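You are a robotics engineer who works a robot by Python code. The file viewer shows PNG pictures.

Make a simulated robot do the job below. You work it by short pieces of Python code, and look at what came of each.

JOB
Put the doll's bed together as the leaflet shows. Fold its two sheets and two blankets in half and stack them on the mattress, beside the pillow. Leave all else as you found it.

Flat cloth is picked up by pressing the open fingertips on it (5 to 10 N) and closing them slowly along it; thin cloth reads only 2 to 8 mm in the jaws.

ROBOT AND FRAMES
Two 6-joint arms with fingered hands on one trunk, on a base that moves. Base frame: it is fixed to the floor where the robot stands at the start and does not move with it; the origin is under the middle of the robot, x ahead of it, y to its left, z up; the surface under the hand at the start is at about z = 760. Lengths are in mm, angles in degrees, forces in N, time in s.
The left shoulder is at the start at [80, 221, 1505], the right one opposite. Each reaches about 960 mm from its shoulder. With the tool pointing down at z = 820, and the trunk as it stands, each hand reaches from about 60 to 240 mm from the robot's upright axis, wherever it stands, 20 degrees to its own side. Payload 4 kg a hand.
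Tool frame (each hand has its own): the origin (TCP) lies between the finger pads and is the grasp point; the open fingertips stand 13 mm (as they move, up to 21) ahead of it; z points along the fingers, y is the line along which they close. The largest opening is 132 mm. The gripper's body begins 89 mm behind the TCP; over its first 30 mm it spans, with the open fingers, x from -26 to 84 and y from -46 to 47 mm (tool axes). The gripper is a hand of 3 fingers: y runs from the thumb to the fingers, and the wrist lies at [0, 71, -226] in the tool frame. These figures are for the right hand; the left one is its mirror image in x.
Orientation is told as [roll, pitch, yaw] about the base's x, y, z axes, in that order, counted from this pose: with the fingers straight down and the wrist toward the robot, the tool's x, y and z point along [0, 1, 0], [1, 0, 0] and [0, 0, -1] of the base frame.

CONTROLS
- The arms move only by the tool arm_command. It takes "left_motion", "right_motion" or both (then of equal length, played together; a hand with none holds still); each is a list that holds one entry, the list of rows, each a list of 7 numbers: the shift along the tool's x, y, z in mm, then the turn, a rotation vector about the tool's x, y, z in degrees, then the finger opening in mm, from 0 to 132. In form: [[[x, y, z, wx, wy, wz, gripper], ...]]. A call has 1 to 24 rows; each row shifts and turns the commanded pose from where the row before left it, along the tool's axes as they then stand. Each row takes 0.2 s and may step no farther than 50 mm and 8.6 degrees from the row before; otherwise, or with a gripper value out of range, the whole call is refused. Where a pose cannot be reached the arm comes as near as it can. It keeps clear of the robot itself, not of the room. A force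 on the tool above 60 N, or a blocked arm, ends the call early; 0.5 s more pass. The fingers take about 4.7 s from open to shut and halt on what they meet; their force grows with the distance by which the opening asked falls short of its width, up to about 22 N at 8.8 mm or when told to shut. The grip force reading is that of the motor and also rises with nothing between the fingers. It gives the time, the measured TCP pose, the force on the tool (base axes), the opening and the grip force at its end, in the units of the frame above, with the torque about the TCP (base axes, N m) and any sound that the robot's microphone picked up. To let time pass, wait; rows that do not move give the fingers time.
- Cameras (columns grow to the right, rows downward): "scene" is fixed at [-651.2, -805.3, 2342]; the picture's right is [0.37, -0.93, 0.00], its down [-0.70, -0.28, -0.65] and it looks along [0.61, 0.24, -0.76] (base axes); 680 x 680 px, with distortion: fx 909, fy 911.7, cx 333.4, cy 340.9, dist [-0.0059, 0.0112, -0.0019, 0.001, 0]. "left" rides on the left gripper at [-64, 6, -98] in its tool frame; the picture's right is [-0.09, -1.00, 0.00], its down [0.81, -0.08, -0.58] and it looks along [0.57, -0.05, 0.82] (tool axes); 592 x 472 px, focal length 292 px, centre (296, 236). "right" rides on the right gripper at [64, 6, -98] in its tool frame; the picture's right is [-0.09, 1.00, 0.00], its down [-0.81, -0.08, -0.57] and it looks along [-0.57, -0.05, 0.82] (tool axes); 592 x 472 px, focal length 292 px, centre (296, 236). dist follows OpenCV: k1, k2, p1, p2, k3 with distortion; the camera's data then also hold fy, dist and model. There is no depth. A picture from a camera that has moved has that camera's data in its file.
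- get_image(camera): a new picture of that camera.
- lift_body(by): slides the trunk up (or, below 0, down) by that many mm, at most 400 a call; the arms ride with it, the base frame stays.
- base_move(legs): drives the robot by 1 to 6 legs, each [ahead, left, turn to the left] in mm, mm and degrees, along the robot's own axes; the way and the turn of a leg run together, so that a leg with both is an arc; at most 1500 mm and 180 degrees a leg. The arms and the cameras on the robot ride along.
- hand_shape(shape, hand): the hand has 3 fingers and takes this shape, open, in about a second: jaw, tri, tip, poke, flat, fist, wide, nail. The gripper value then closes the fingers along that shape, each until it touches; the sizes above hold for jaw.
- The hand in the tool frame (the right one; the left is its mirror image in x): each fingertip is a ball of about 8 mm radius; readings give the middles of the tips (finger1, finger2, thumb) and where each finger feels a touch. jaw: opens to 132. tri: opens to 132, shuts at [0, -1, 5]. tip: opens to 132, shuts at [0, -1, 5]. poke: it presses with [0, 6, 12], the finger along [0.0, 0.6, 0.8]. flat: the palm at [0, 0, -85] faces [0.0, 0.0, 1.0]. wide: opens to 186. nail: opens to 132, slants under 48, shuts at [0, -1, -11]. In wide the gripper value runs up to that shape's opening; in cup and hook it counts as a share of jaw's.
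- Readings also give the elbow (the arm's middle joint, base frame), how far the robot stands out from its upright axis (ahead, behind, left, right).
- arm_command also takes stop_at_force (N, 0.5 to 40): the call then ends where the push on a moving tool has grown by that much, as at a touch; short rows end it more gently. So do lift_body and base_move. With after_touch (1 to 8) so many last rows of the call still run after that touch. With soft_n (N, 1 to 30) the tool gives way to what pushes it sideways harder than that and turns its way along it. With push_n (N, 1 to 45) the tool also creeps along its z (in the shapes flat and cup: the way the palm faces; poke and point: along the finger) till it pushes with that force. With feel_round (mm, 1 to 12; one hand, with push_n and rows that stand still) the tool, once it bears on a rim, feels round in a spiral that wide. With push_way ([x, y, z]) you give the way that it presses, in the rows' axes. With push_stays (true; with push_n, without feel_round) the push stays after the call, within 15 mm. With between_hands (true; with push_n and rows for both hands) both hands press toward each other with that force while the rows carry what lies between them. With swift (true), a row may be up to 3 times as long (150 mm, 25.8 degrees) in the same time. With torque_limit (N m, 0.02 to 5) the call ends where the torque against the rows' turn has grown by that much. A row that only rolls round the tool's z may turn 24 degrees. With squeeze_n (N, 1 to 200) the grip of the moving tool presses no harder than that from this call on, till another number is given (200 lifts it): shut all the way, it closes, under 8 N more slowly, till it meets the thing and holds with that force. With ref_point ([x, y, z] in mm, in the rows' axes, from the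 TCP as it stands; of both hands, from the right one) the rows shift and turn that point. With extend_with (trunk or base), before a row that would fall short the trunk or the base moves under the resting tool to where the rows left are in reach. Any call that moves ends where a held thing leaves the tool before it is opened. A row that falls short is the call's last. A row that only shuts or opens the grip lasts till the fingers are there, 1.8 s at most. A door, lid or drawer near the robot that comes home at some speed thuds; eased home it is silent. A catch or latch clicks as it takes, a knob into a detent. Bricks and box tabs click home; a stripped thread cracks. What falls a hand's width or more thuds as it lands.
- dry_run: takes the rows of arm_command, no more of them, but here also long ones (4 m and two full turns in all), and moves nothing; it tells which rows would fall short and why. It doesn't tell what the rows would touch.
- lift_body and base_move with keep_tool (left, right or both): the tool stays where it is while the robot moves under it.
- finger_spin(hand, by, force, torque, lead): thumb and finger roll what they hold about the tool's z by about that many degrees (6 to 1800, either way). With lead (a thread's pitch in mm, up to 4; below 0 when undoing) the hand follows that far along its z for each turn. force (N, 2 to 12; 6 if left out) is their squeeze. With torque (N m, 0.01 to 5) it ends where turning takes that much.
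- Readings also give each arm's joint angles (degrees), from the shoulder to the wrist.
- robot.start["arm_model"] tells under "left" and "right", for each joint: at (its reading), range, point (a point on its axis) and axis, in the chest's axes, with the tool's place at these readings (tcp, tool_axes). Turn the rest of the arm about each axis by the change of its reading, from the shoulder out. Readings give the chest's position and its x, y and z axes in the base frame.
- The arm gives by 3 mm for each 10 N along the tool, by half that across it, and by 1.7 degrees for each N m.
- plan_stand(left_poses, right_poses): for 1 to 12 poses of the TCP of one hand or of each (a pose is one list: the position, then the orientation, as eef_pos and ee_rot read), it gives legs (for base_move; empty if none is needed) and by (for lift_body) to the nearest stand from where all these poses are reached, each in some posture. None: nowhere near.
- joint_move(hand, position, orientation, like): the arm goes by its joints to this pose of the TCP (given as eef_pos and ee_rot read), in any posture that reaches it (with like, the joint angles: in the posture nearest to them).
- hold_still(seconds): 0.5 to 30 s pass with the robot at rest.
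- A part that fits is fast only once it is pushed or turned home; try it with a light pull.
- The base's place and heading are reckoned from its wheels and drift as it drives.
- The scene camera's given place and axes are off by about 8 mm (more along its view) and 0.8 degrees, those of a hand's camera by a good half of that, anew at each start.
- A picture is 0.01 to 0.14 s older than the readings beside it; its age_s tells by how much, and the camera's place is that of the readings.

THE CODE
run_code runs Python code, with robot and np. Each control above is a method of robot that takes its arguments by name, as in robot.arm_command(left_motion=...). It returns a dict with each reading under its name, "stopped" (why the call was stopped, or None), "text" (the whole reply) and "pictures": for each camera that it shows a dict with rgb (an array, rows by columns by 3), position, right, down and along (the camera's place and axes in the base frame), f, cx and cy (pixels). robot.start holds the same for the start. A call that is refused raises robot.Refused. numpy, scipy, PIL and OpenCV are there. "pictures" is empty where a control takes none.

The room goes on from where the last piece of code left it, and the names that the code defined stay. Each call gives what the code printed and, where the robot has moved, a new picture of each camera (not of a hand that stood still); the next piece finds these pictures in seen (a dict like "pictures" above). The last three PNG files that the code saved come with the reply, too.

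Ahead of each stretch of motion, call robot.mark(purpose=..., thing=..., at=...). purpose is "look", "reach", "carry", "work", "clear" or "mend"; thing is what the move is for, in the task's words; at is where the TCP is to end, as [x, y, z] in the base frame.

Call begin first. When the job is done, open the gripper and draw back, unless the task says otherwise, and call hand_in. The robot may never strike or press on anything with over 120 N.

Request:
begin()

```text
The code runs in /workdir/runs/start0.
time_s: 0.0
left_eef_pos: [476.9, 220.6, 801.5]
left_ee_rot: [0.0, 0.0, 0.1]
left_wrist_force: [0.0, 0.0, 0.0]
left_ft_torque: [0.0, 0.0, 0.0]
left_width: 131.8
left_grip_force: 0.1
left_shape: jaw
left_fingertips: [[-11.2, 73.4, 5.1], [12.0, 74.3, 4.7], [-0.3, -74.1, 4.5]]
left_joint angles: [0.0, 17.0, 0.0, 57.2, 0.1, -114.1, 0.1]
left_elbow: [226.0, 221.0, 1158.0]
right_eef_pos: [477.3, -220.8, 801.9]
right_ee_rot: [0.0, 0.0, 0.0]
right_wrist_force: [0.0, 0.0, 0.0]
right_ft_torque: [0.0, 0.0, 0.0]
right_width: 131.8
right_grip_force: 0.0
right_shape: jaw
right_fingertips: [[11.7, 73.6, 5.2], [-11.9, 74.1, 5.7], [-0.9, -75.0, 4.1]]
right_joint angles: [0.0, 17.1, 0.0, 57.3, 0.0, -114.2, 0.0]
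right_elbow: [226.0, -221.0, 1158.0]
trunk travel left (down, up): [-758.0, 82.0]
robot x, y, heading: [0.8, -0.6, 0.0]
stands out: [600.0, 290.0, 290.0, 290.0]
chest position: [3.9, 0.0, 1505.1]
chest axes: [[1.0, 0.0, -0.0026], [0.0, 1.0, 0.0], [0.0026, 0.0, 1.0]]
at 0 s; pictures: scene, right, left
```

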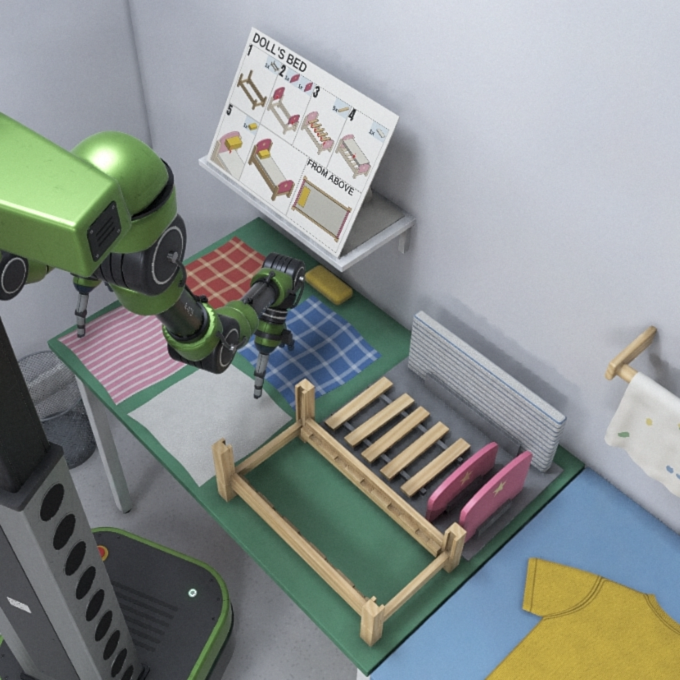

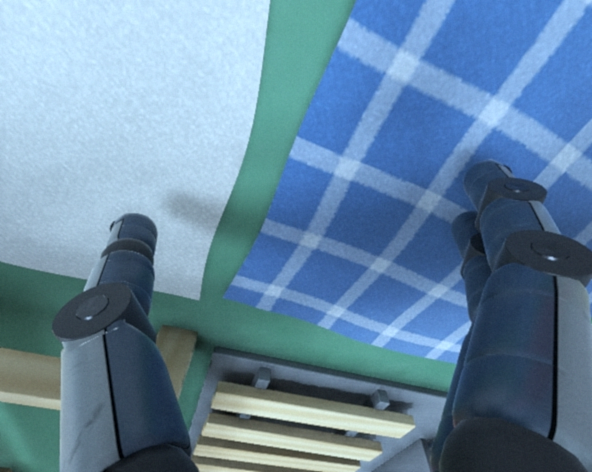

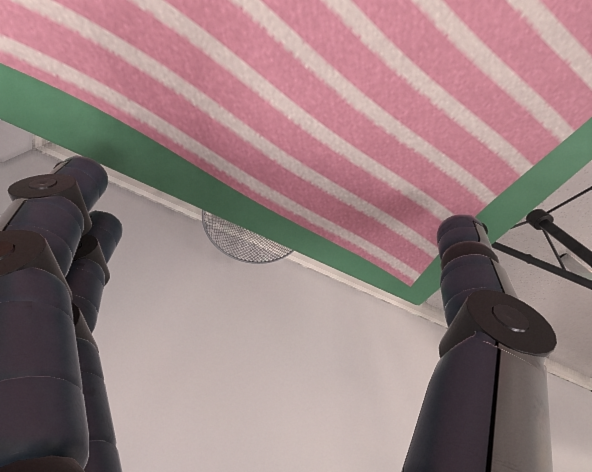

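```python
import os, cv2
from PIL import Image
print(os.getcwd(), os.listdir('.'))
print(robot.start.keys())
for k,v in robot.start.items():
    if k not in ('pictures','text'): print(k, v)
P=robot.start['pictures']
for c in P:
    print(c,{k:v for k,v in P[c].items() if k!='rgb'})
im=P['scene']['rgb']
def crop(im,x0,y0,x1,y1,s,name):
    I=Image.fromarray(np.asarray(im,dtype=np.uint8)).crop((x0,y0,x1,y1)).resize((int((x1-x0)*s),int((y1-y0)*s)),Image.LANCZOS)
    I.save(name)
crop(im,190,15,420,275,5,'leaf.png')
crop(im,200,290,600,680,3,'bed.png')
crop(im,30,200,420,500,3,'cloth.png')
```

```text
/workdir/runs/start0 ['now.json', '.link', '.new', '.mark', '.shown', 'printed.txt', 'pics']
dict_keys(['stopped', 'text', 'time_s', 'left_eef_pos', 'left_ee_rot', 'left_wrist_force', 'left_ft_torque', 'left_width', 'left_grip_force', 'left_shape', 'left_fingertips', 'left_joint angles', 'left_elbow', 'right_eef_pos', 'right_ee_rot', 'right_wrist_force', 'right_ft_torque', 'right_width', 'right_grip_force', 'right_shape', 'right_fingertips', 'right_joint angles', 'right_elbow', 'trunk travel left (down, up)', 'robot x, y, heading', 'stands out', 'chest position', 'chest axes', 'pictures', 'arm_model'])
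stopped None
time_s 0.0
left_eef_pos [476.9, 220.6, 801.5]
left_ee_rot [0.0, 0.0, 0.1]
left_wrist_force [0.0, 0.0, 0.0]
left_ft_torque [0.0, 0.0, 0.0]
left_width 131.8
left_grip_force 0.1
left_shape jaw
left_fingertips [[-11.2, 73.4, 5.1], [12.0, 74.3, 4.7], [-0.3, -74.1, 4.5]]
left_joint angles [0.0, 17.0, 0.0, 57.2, 0.1, -114.1, 0.1]
left_elbow [226.0, 221.0, 1158.0]
right_eef_pos [477.3, -220.8, 801.9]
right_ee_rot [0.0, 0.0, 0.0]
right_wrist_force [0.0, 0.0, 0.0]
right_ft_torque [0.0, 0.0, 0.0]
right_width 131.8
right_grip_force 0.0
right_shape jaw
right_fingertips [[11.7, 73.6, 5.2], [-11.9, 74.1, 5.7], [-0.9, -75.0, 4.1]]
right_joint angles [0.0, 17.1, 0.0, 57.3, 0.0, -114.2, 0.0]
right_elbow [226.0, -221.0, 1158.0]
trunk travel left (down, up) [-758.0, 82.0]
robot x, y, heading [0.8, -0.6, 0.0]
stands out [600.0, 290.0, 290.0, 290.0]
chest position [3.9, 0.0, 1505.1]
chest axes [[1.0, 0.0, -0.0026], [0.0, 1.0, 0.0], [0.0026, 0.0, 1.0]]
arm_model {'left': {'at': [-0.01, 17.05, 0.0, 57.21, 0.08, -114.14, 0.13], 'range': [[-107.0, 107.0], [-66.0, 124.0], [0.0, 0.0], [2.0, 147.0], [-164.0, 164.0], [-115.0, 115.0], [-172.0, 172.0]], 'point': [[75.9, 220.9, 103.9], [76.1, 220.9, 0.3], [109.4, 220.9, -107.1], [223.3, 220.8, -346.7], [318.5, 220.8, -412.7], [542.5, 220.8, -475.2], [497.7, 220.7, -529.0]], 'axis': [[-0.0026, 0.0, 1.0], [-0.0002, -1.0, 0.0], [0.0, 0.0, 0.0], [-0.0002, -1.0, 0.0], [-0.9632, 0.0002, 0.2688], [0.0002, -1.0, 0.0014], [0.6392, 0.0012, 0.769]], 'slides': [False, False, False, False, False, False, False], 'tcp': [472.8, 220.6, -701.1], 'tool_axes': [[-0.0019, 1.0, 0.0], [1.0, 0.0019, 0.0046], [0.0046, 0.0001, -1.0]]}, 'right': {'at': [0.0, 17.07, 0.0, 57.27, 0.0, -114.21, -0.05], 'range': [[-107.0, 107.0], [-66.0, 124.0], [0.0, 0.0], [2.0, 147.0],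 [-164.0, 164.0], [-115.0, 115.0], [-172.0, 172.0]], 'point': [[75.9, -220.8, 103.9], [76.1, -220.8, 0.3], [109.4, -220.8, -107.1], [223.4, -220.8, -346.6], [318.7, -220.8, -412.5], [542.8, -220.8, -474.7], [498.0, -220.8, -528.5]], 'axis': [[0.0026, 0.0, -1.0], [-0.0001, -1.0, 0.0], [0.0, 0.0, 0.0], [-0.0001, -1.0, 0.0], [0.9636, -0.0001, -0.2675], [0.0, -1.0, 0.0], [-0.639, 0.0, -0.7692]], 'slides': [False, False, False, False, False, False, False], 'tcp': [473.2, -220.8, -700.6], 'tool_axes': [[-0.0006, 1.0, 0.0005], [1.0, 0.0006, 0.0049], [0.0049, 0.0005, -1.0]]}}
scene {'position': array([-651.2, -805.3, 2342. ]), 'right': array([ 0.3711, -0.9286,  0.    ]), 'down': array([-0.7028, -0.2808, -0.6537]), 'along': array([ 0.607 ,  0.2425, -0.7568]), 'f': 909.0, 'cx': 333.4, 'cy': 340.9, 'fy': 911.7, 'dist': array([-0.0059,  0.0112, -0.0019,  0.001 ,  0.    ]), 'model': 'radial', 'age_s': 0.038}
right {'position': array([ 483.3, -156.6,  900. ]), 'right': array([ 9.958e-01, -9.140e-02, -8.000e-04]), 'down': array([-0.0744, -0.8154,  0.5741]), 'along': array([-0.0531, -0.5716, -0.8188]), 'f': 292.5, 'cx': 296.0, 'cy': 236.0, 'age_s': 0.028}
left {'position': array([482.8, 156. , 899.4]), 'right': array([-9.954e-01, -9.530e-02,  8.000e-04]), 'down': array([-0.0774,  0.8138,  0.5759]), 'along': array([-0.0555,  0.5732, -0.8175]), 'f': 292.5, 'cx': 296.0, 'cy': 236.0, 'age_s': 0.05}
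at 0 s; pictures: leaf.png, bed.png, cloth.png
```

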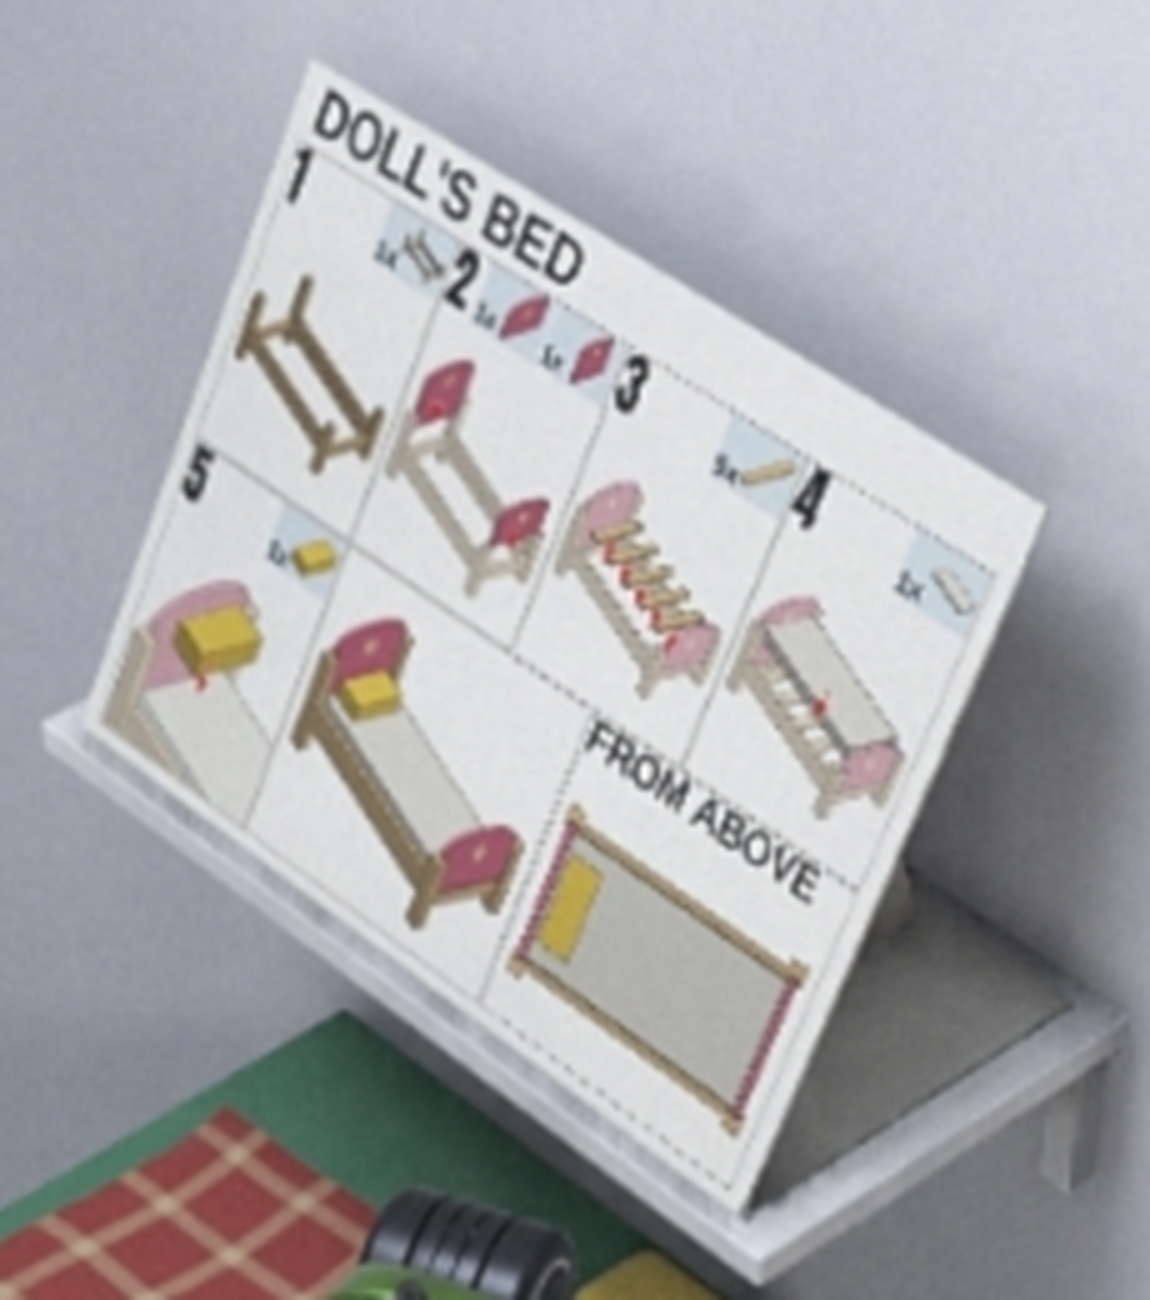

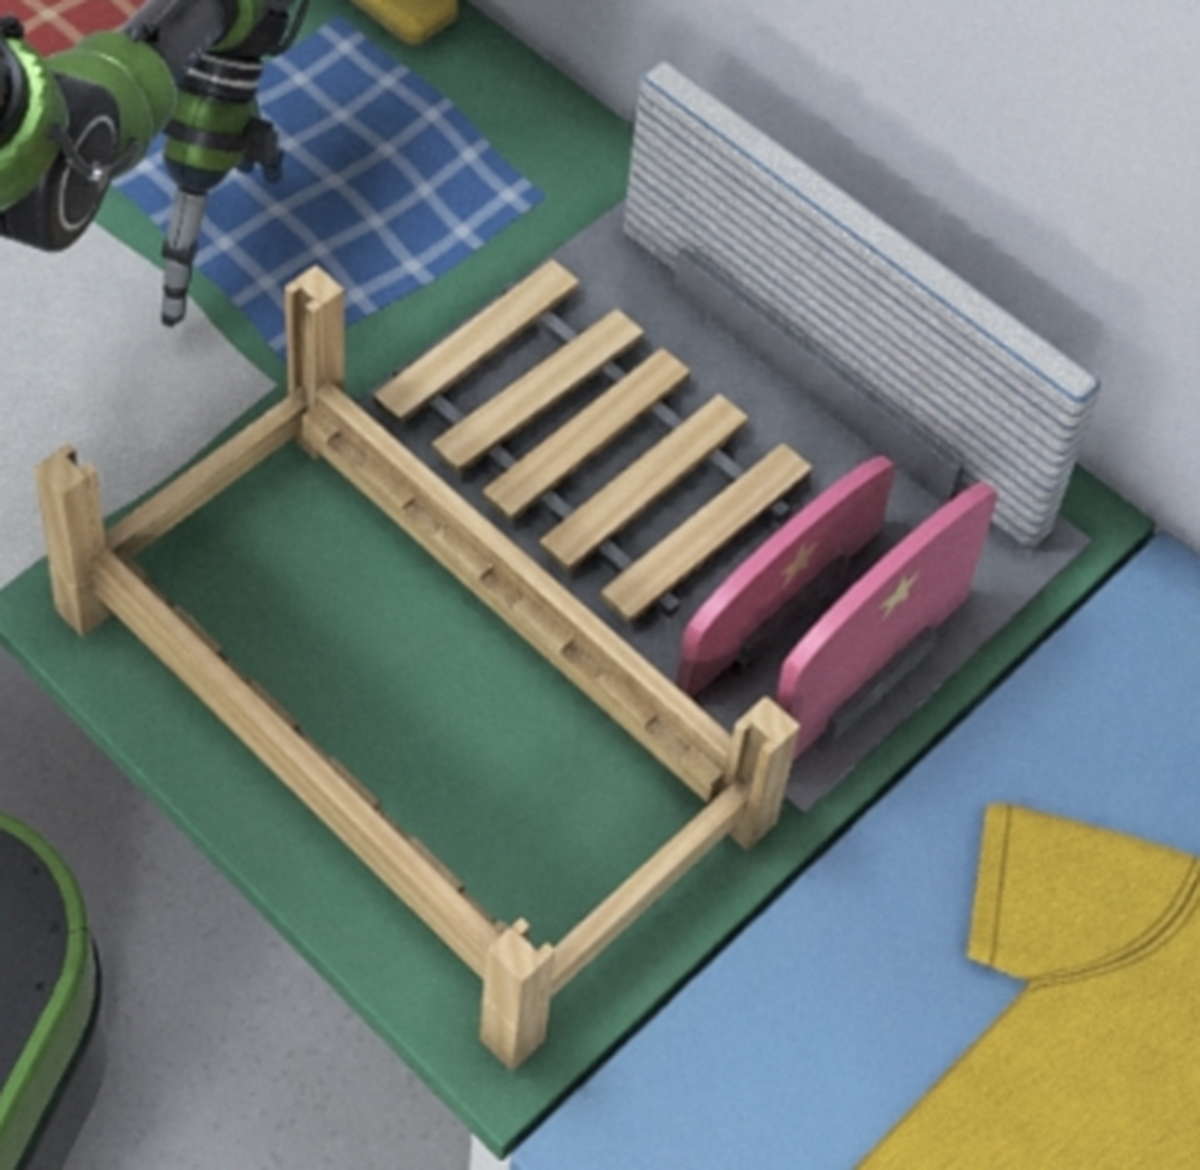

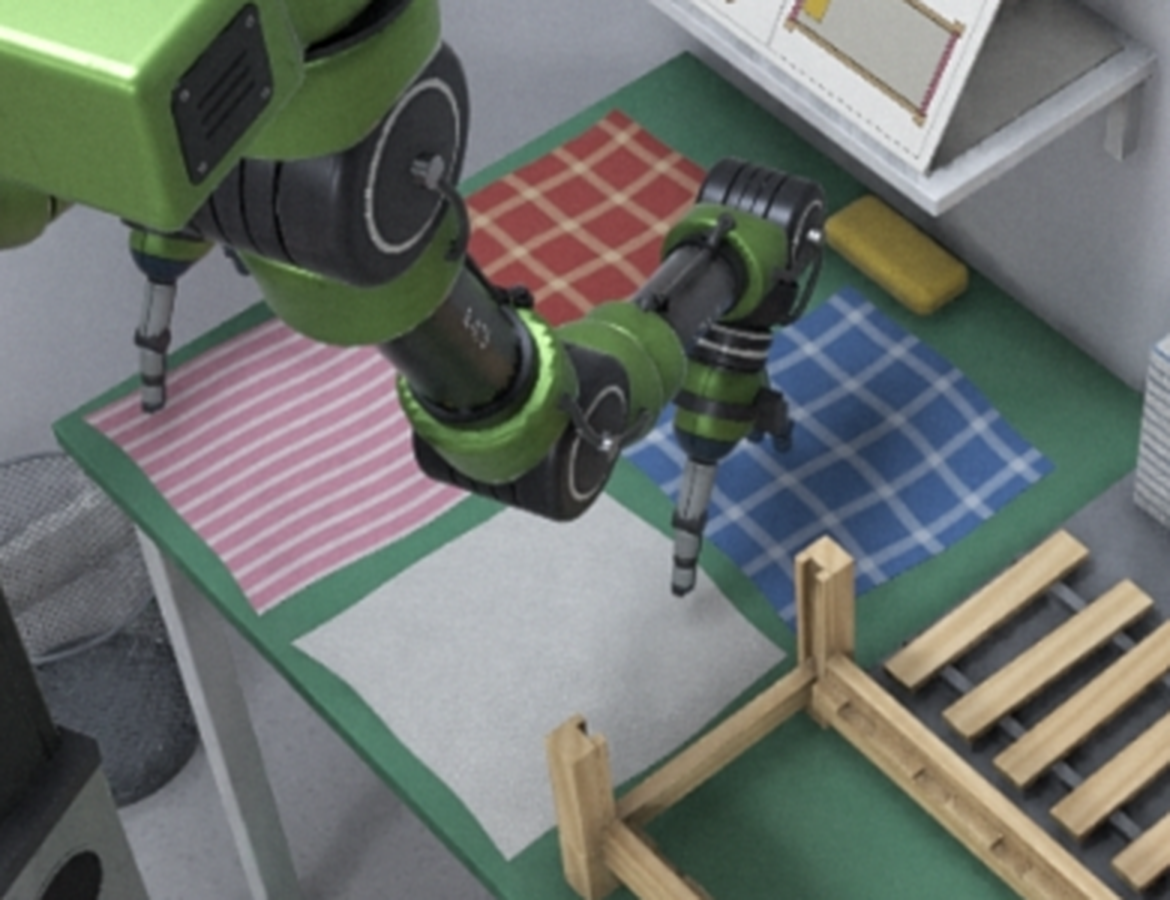

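```python
lib = r'''
import numpy as np, cv2
from PIL import Image, ImageDraw
from scipy.spatial.transform import Rotation as Rot
def camK(c):
    return np.array([[c['f'],0,c['cx']],[0,c.get('fy',c['f']),c['cy']],[0,0,1.]]), np.array(c.get('dist',np.zeros(5)),float)
def camR(c):
    R=np.array([c['right'],c['down'],c['along']],float)
    u,s,vt=np.linalg.svd(R); return u@vt
def proj(c,X):
    X=np.atleast_2d(np.array(X,float)); K,d=camK(c); R=camR(c)
    Y=(X-np.array(c['position']))@R.T
    x=Y[:,0]/Y[:,2]; y=Y[:,1]/Y[:,2]
    r2=x*x+y*y; k=1+d[0]*r2+d[1]*r2*r2+d[4]*r2**3
    xd=x*k+2*d[2]*x*y+d[3]*(r2+2*x*x); yd=y*k+d[2]*(r2+2*y*y)+2*d[3]*x*y
    o=np.stack([K[0,0]*xd+K[0,2],K[1,1]*yd+K[1,2]],1)
    o[Y[:,2]<=0]=-1e4
    return o
def ray(c,uv):
    K,d=camK(c); uv=np.array(uv,float).reshape(-1,1,2)
    n=cv2.undistortPoints(uv,K,d).reshape(-1,2)
    v=np.c_[n,np.ones(len(n))]@camR(c)
    return v/np.linalg.norm(v,axis=1,keepdims=True)
def onz(c,uv,z):
    v=ray(c,uv); p=np.array(c['position'],float)
    return p+v*((z-p[2])/v[:,2])[:,None]
def tri(obs):
    A=np.zeros((3,3));b=np.zeros(3)
    for c,uv in obs:
        v=ray(c,uv)[0]; M=np.eye(3)-np.outer(v,v); A+=M; b+=M@np.array(c['position'])
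    X=np.linalg.solve(A,b)
    return X,[np.round(proj(c,X)[0]-np.array(uv),1).tolist() for c,uv in obs]
def crop(im,x0,y0,x1,y1,s,name,grid=0):
    I=Image.fromarray(np.asarray(im).clip(0,255).astype(np.uint8)).crop((x0,y0,x1,y1)).resize((int((x1-x0)*s),int((y1-y0)*s)),Image.BICUBIC)
    if grid:
        D=ImageDraw.Draw(I)
        for x in range((x0//grid+1)*grid,x1,grid):
            X=(x-x0+.5)*s; D.line([X,0,X,8],fill=(255,255,0)); D.text((X+2,8),str(x),fill=(255,255,0))
            for y in range((y0//grid+1)*grid,y1,grid):
                Y=(y-y0+.5)*s; D.ellipse([X-1,Y-1,X+1,Y+1],fill=(255,0,0))
        for y in range((y0//grid+1)*grid,y1,grid):
            Y=(y-y0+.5)*s; D.line([0,Y,8,Y],fill=(255,255,0)); D.text((10,Y-5),str(y),fill=(255,255,0))
    if name: I.save(name)
    return I
def top(c,z,x0,x1,y0,y1,s,name,grid=50,im=None):
    # picture: up = +x, left = +y
    W=int((y1-y0)*s);H=int((x1-x0)*s)
    ys=y1-(np.arange(W)+.5)/s; xs=x1-(np.arange(H)+.5)/s
    Yg,Xg=np.meshgrid(ys,xs)
    uv=proj(c,np.c_[Xg.ravel(),Yg.ravel(),np.full(Xg.size,z)]).astype(np.float32)
    src=np.asarray(c['rgb'] if im is None else im).clip(0,255).astype(np.uint8)
    o=cv2.remap(src,uv[:,0].reshape(H,W),uv[:,1].reshape(H,W),cv2.INTER_CUBIC)
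    I=Image.fromarray(o);D=ImageDraw.Draw(I)
    if grid:
        for x in range(int(np.ceil(x0/grid))*grid,int(x1),grid):
            Y=(x1-x)*s; D.text((2,Y-5),str(x),fill=(255,255,0))
            for y in range(int(np.ceil(y0/grid))*grid,int(y1),grid):
                X=(y1-y)*s; D.line([X-3,Y,X+3,Y],fill=(255,0,0)); D.line([X,Y-3,X,Y+3],fill=(255,0,0))
        for y in range(int(np.ceil(y0/grid))*grid,int(y1),grid):
            D.text(((y1-y)*s-10,2),str(y),fill=(255,255,0))
    if name: I.save(name)
    return I
'''
open('lib.py','w').write(lib); exec(lib)
np.set_printoptions(suppress=True,precision=1,linewidth=160)
ims=[robot.get_image(camera='scene') for i in range(6)]
print(ims[0].keys())
S0=dict(ims[0]['pictures']['scene'])
S0['rgb']=np.mean([i['pictures']['scene']['rgb'].astype(float) for i in ims],0)
R0=robot.start['pictures']['right'];L0=robot.start['pictures']['left']
top(S0,760,200,950,-950,400,1.0,'top.png')
# leaflet rectified
src=np.float32([[252,27],[399,116],[338,257],[207,158]]); W,H=1400,1000
M=cv2.getPerspectiveTransform(src,np.float32([[0,0],[W,0],[W,H],[0,H]]))
o=cv2.warpPerspective(S0['rgb'].astype(np.float32),M,(W,H),flags=cv2.INTER_LANCZOS4)
o=o+1.0*(o-cv2.GaussianBlur(o,(0,0),7))
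Image.fromarray(o.clip(0,255).astype(np.uint8)).save('leaf.png')
top(R0,760,200,800,-600,0,1.6,'topR.png')
```

```text
dict_keys(['stopped', 'text', 'taken', 'pictures'])
at 0 s; pictures: top.png, leaf.png, topR.png
```

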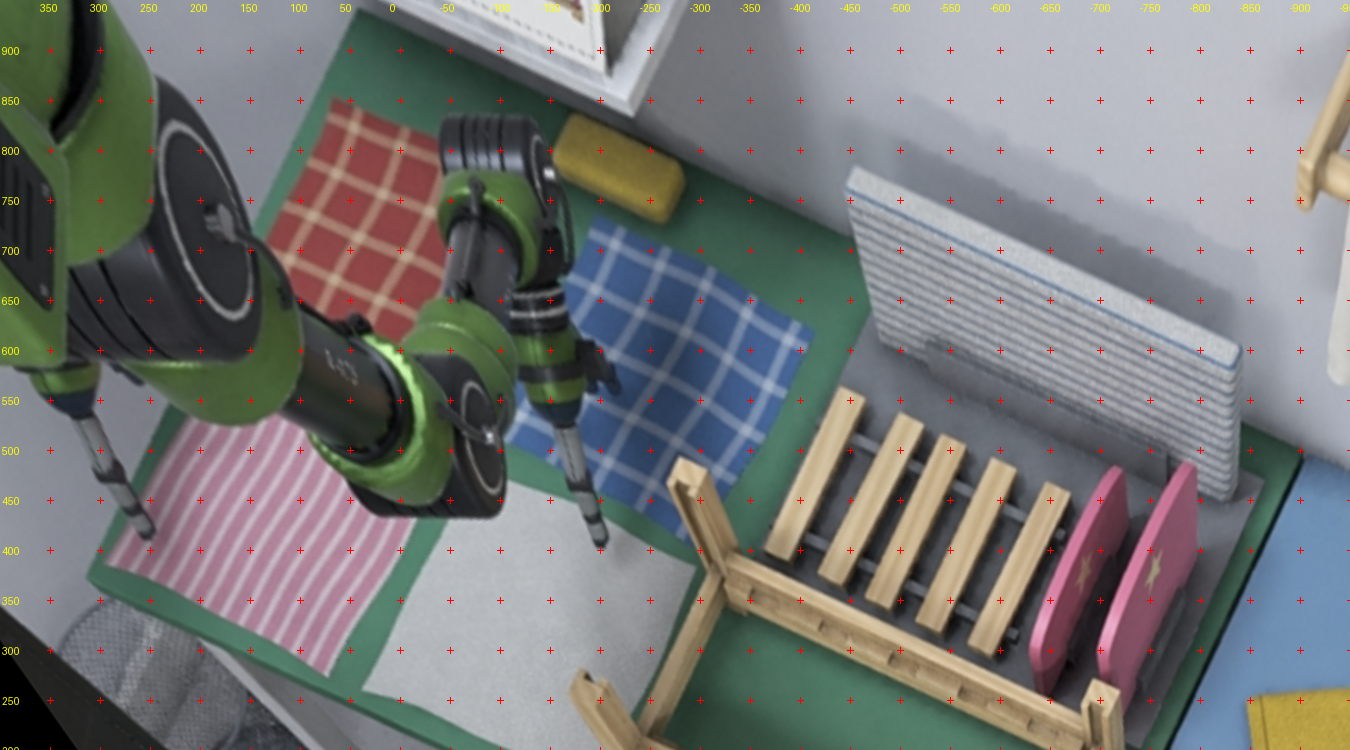

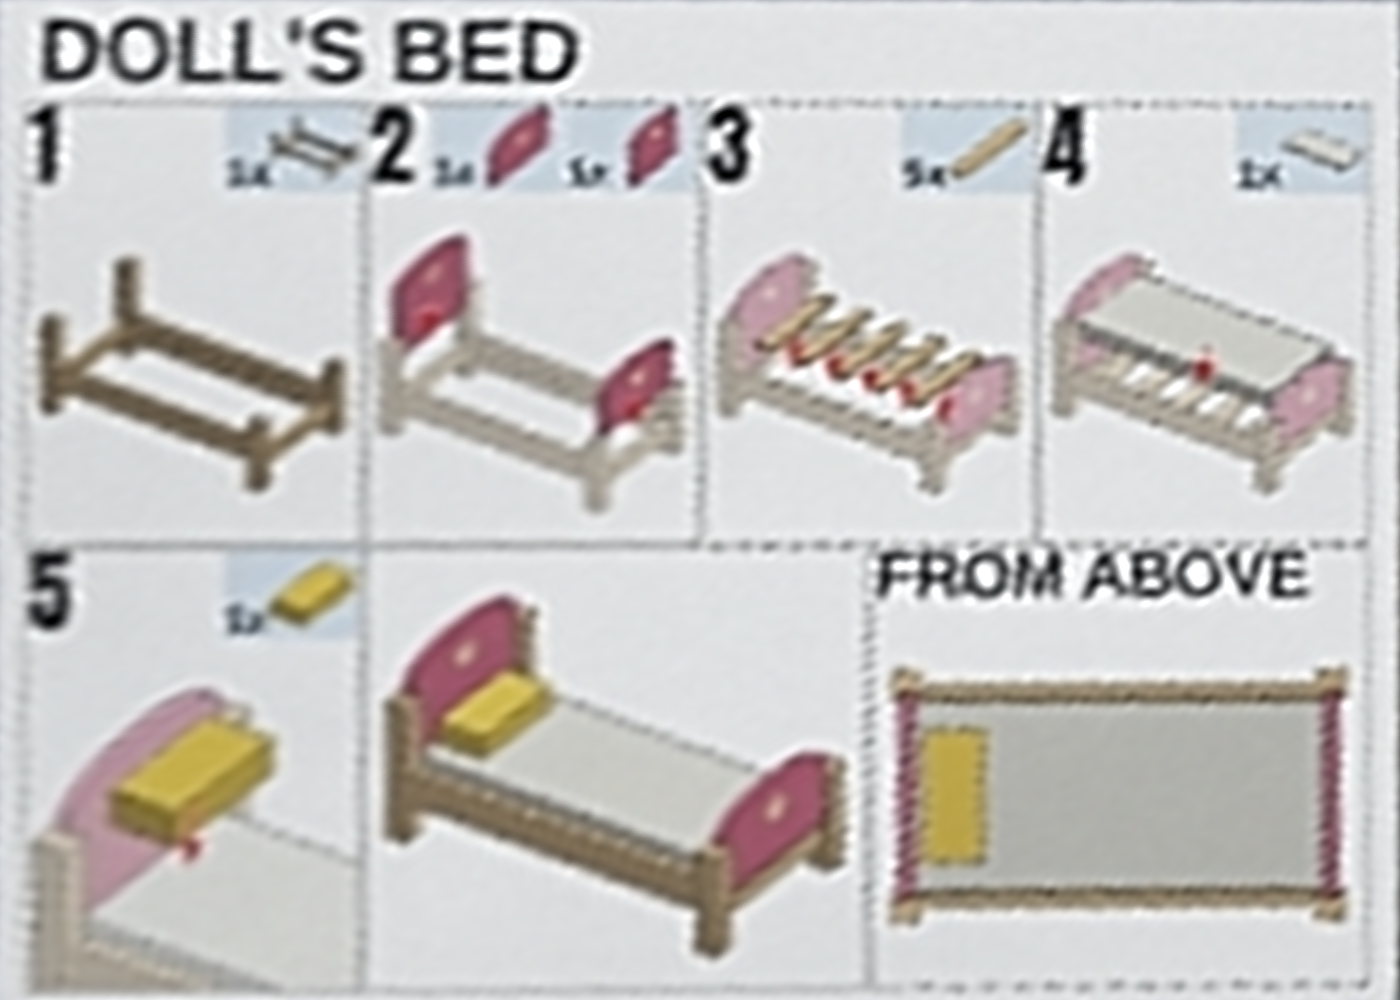

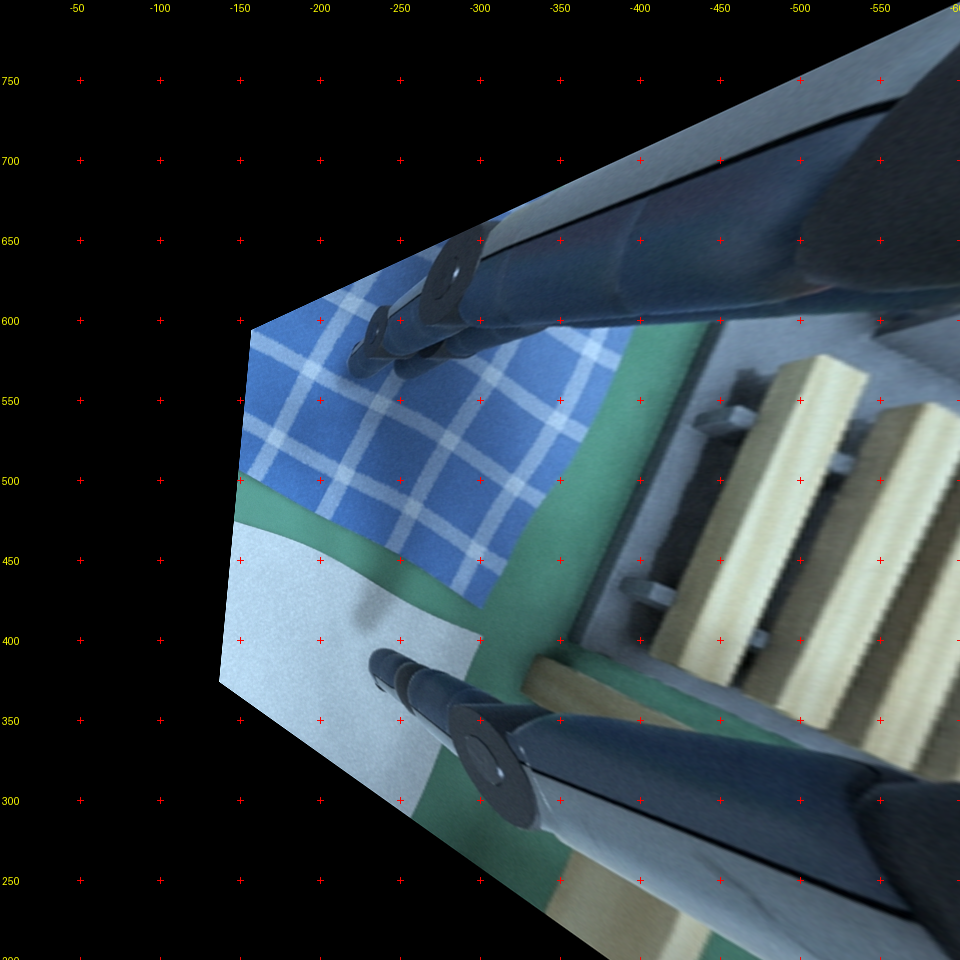

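```python
top(S0,760,-150,950,-950,400,1.0,'top.png')
print(proj(S0,[[477.3-75,-221.7,797.8],[477.3-75,-221.7,789.8],[476.9-74.1,220.2,797],[476.9-74.1,220.2,789]]))
crop(S0['rgb'],40,280,320,440,4.5,'a.png',20)
top(L0,760,250,750,100,450,2,'topL.png')
```

```text
[[263.  390. ]
 [263.2 392.3]
 [ 85.8 332.5]
 [ 86.5 334.8]]
at 0 s; pictures: top.png, a.png, topL.png
```

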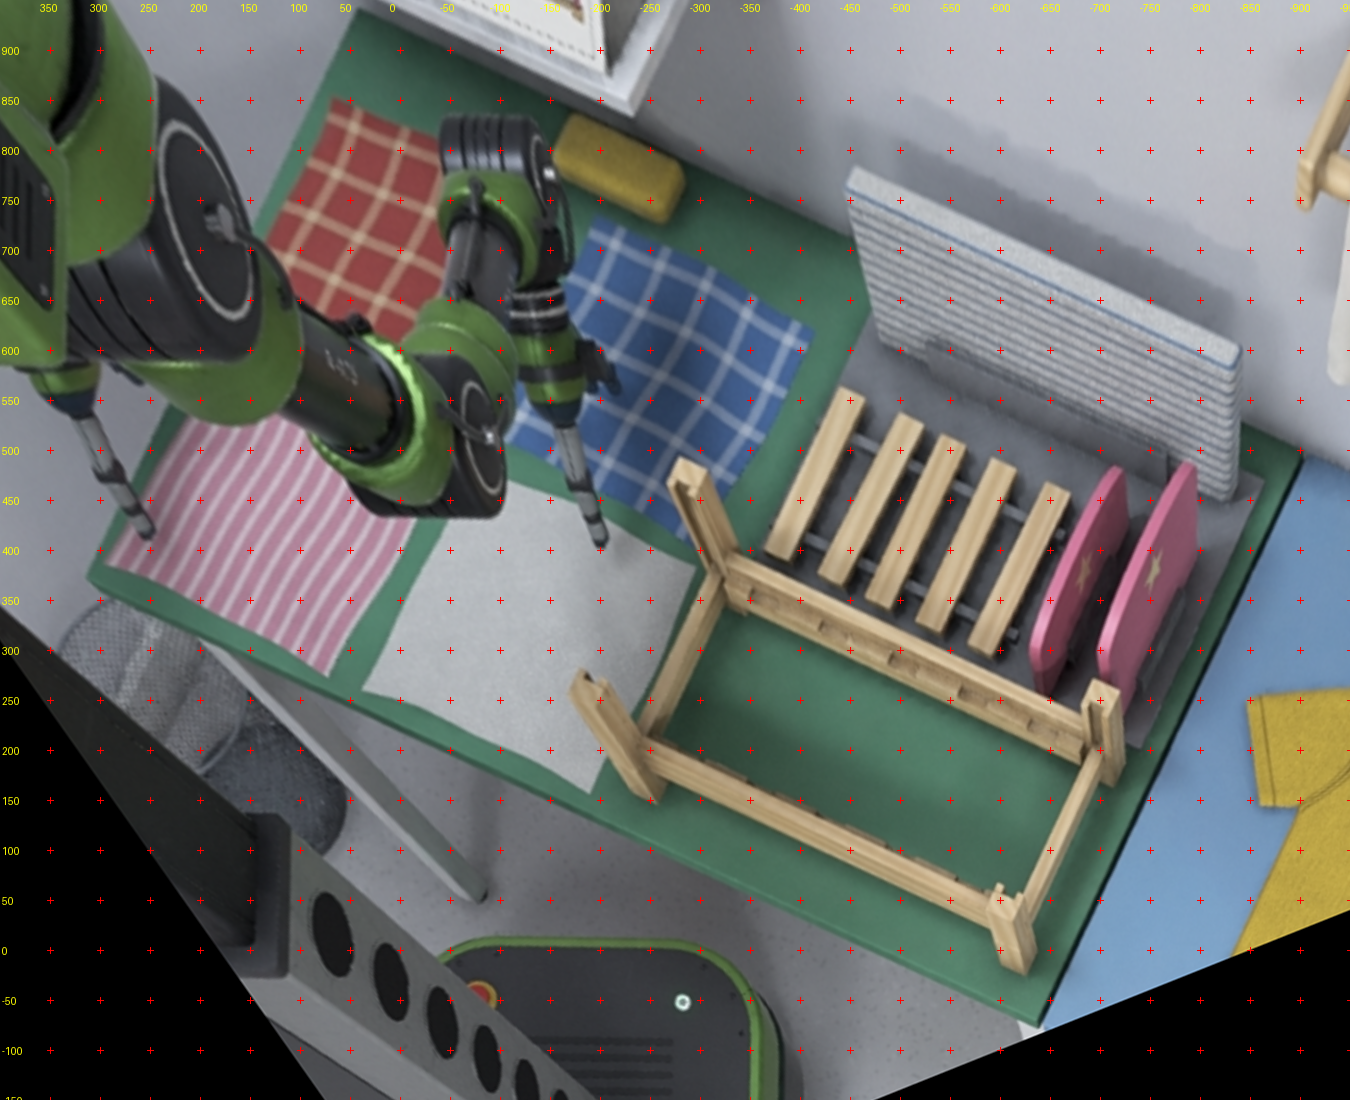

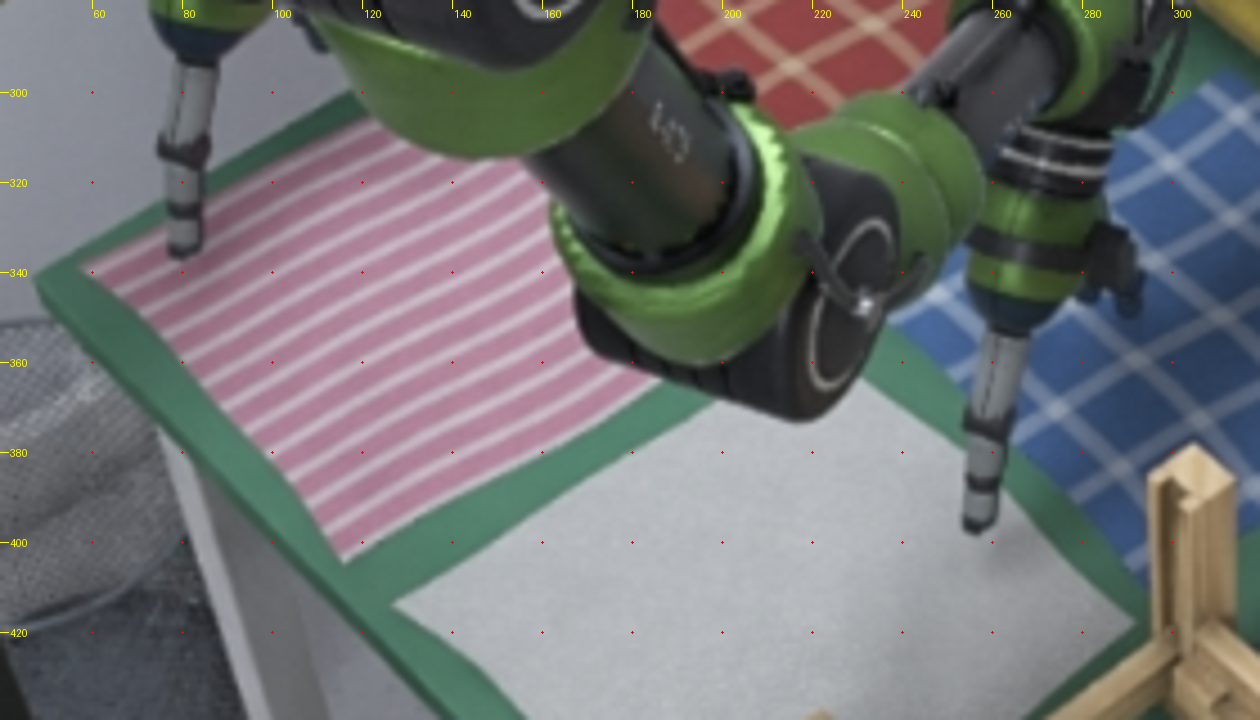

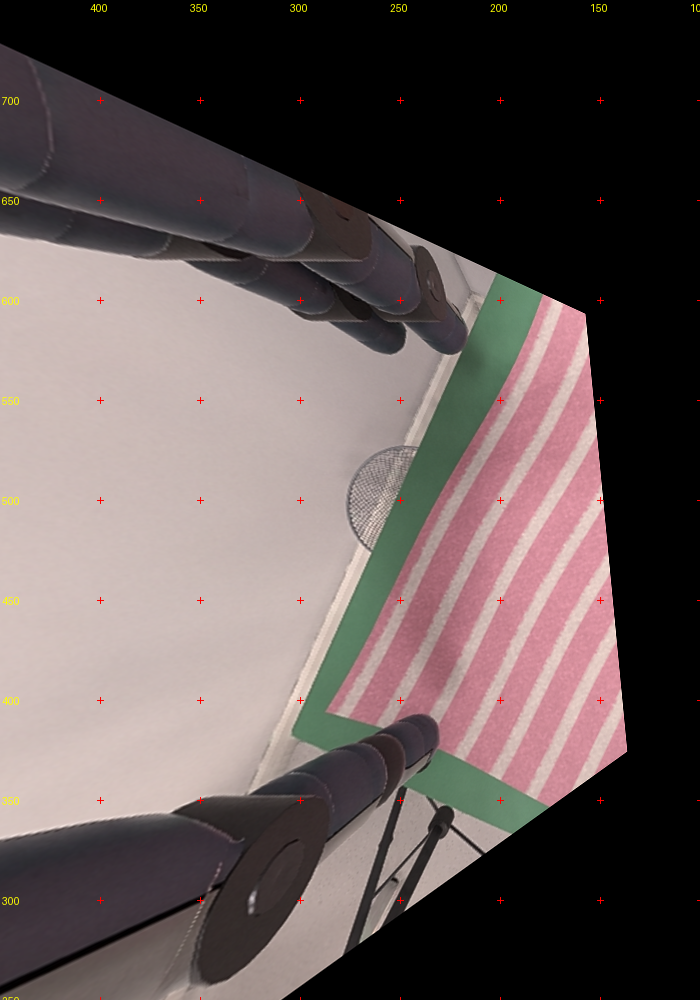

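```python
crop(S0['rgb'],205,370,345,510,9,'a.png',10)
crop(S0['rgb'],340,510,480,650,9,'b.png',10)
crop(S0['rgb'],410,410,570,560,8,'c.png',10)
```

```text
at 0 s; pictures: a.png, b.png, c.png
```

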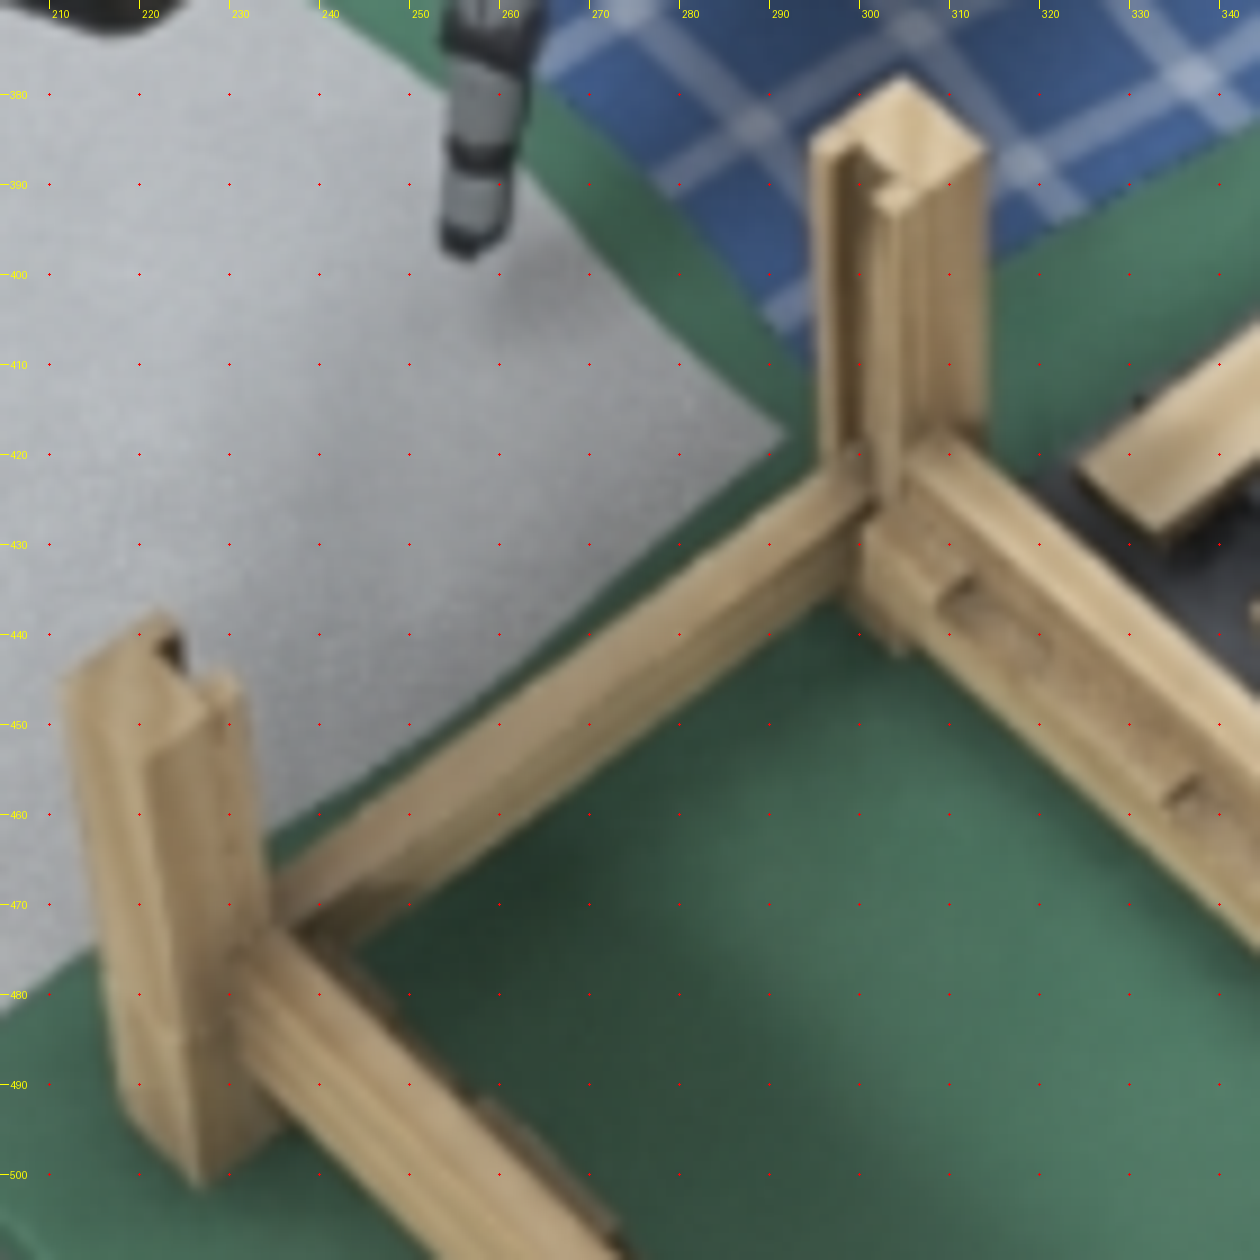

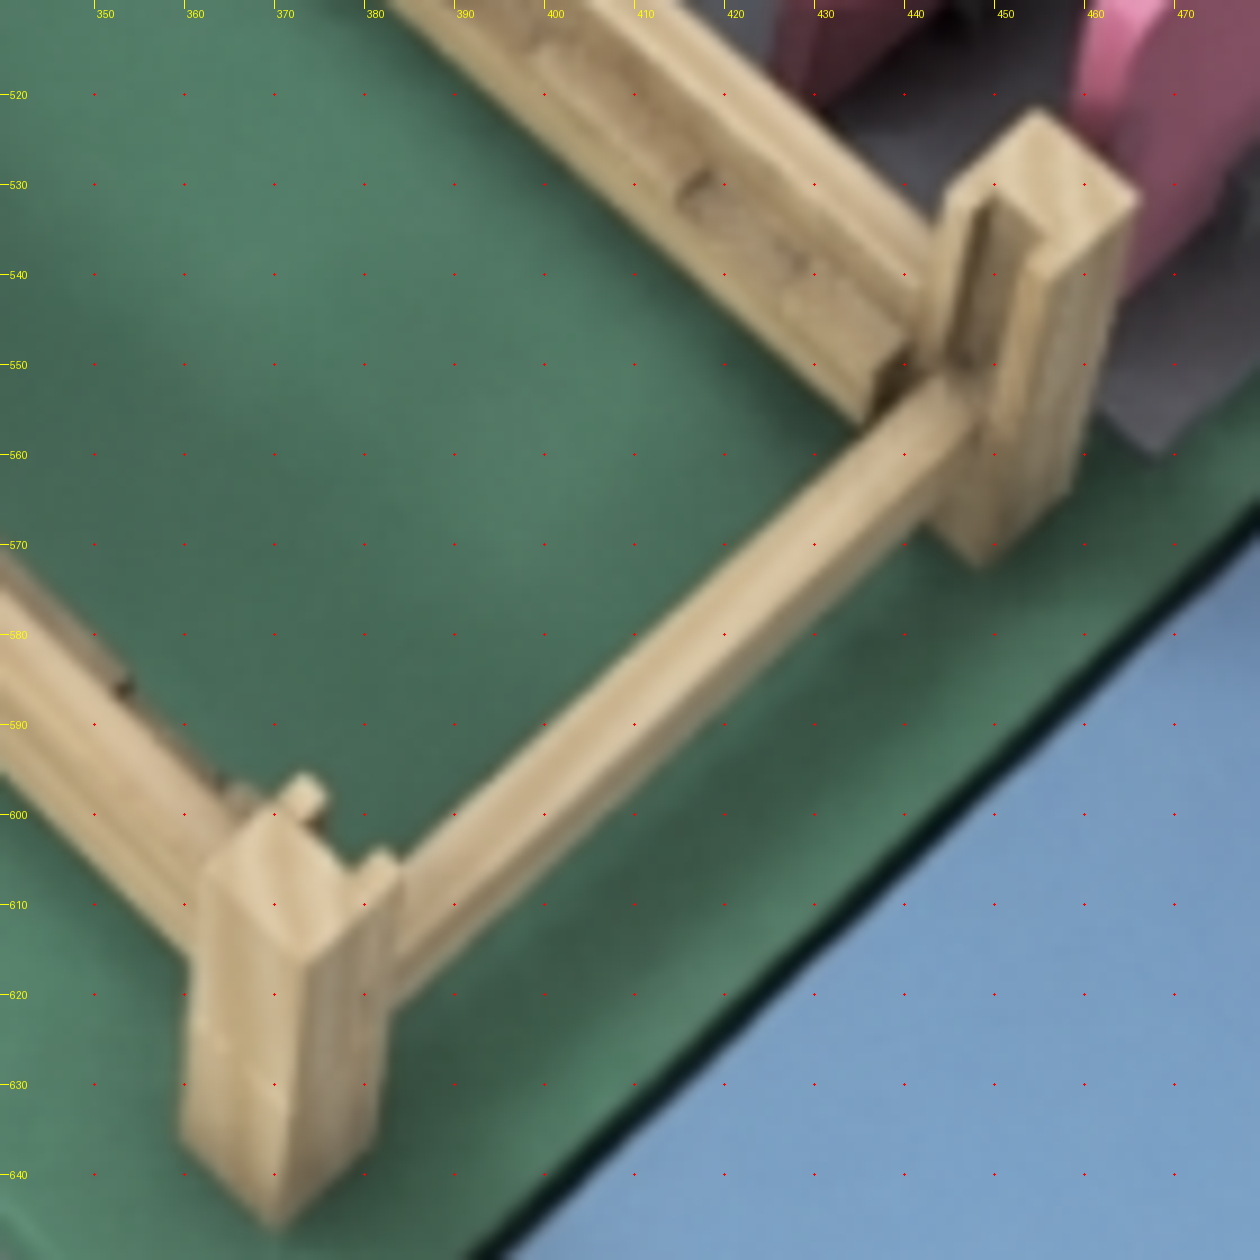

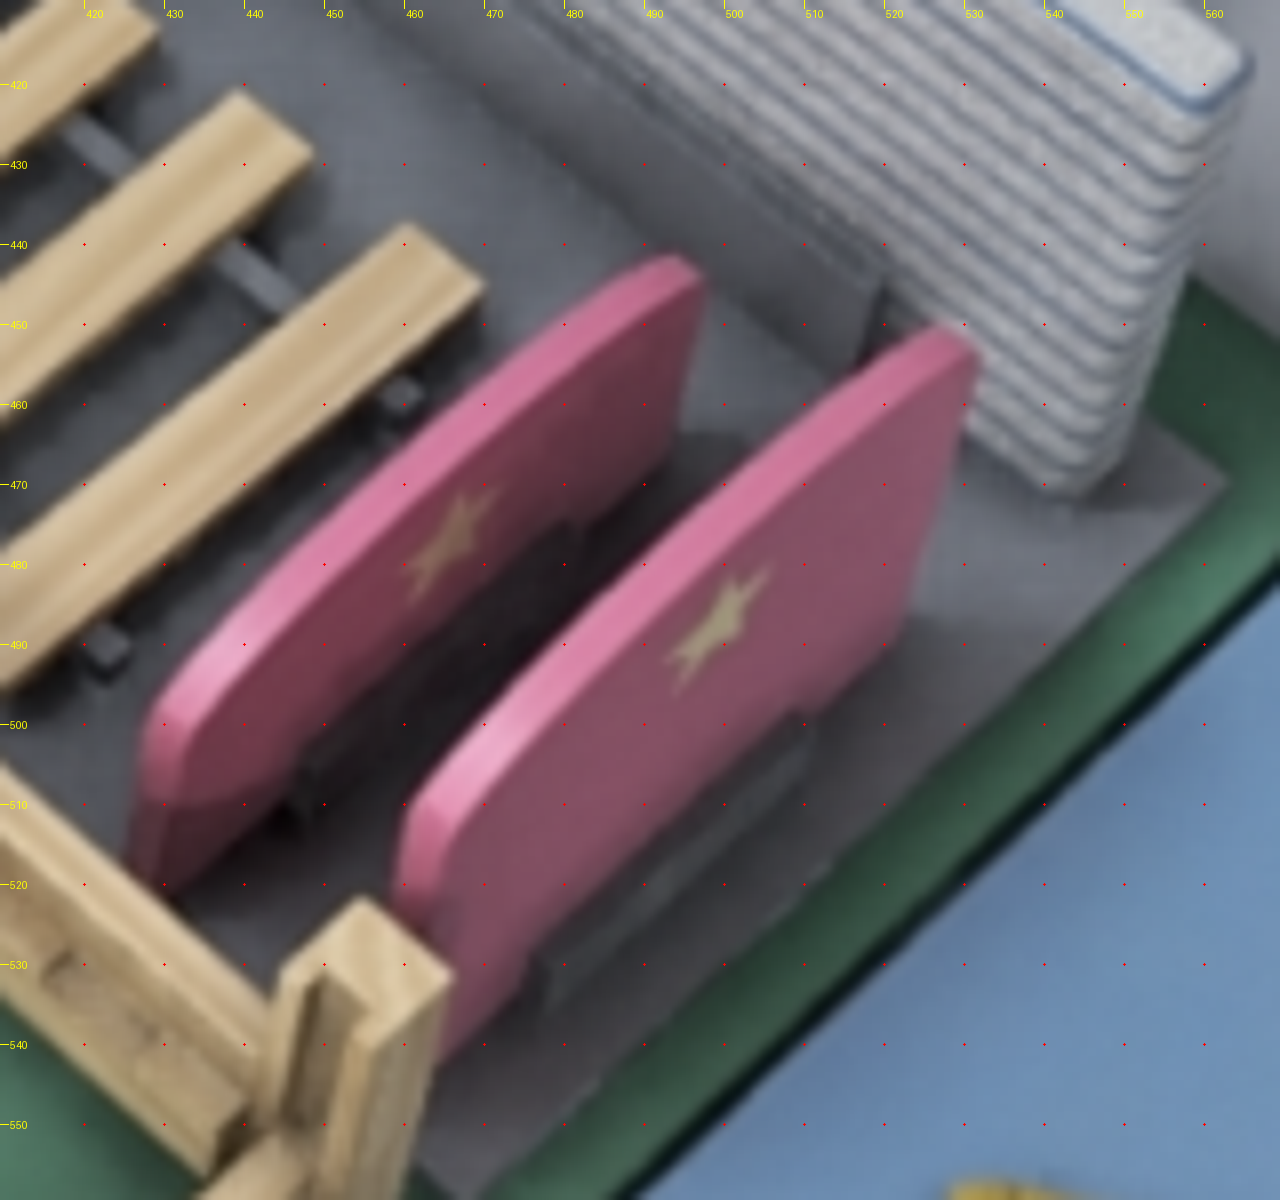

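```python
crop(R0['rgb'],160,0,592,472,2.6,'a.png',20)
crop(S0['rgb'],230,250,430,440,6,'b.png',10)
crop(L0['rgb'],330,180,560,380,4,'c.png',20)
```

```text
at 0 s; pictures: a.png, b.png, c.png
```

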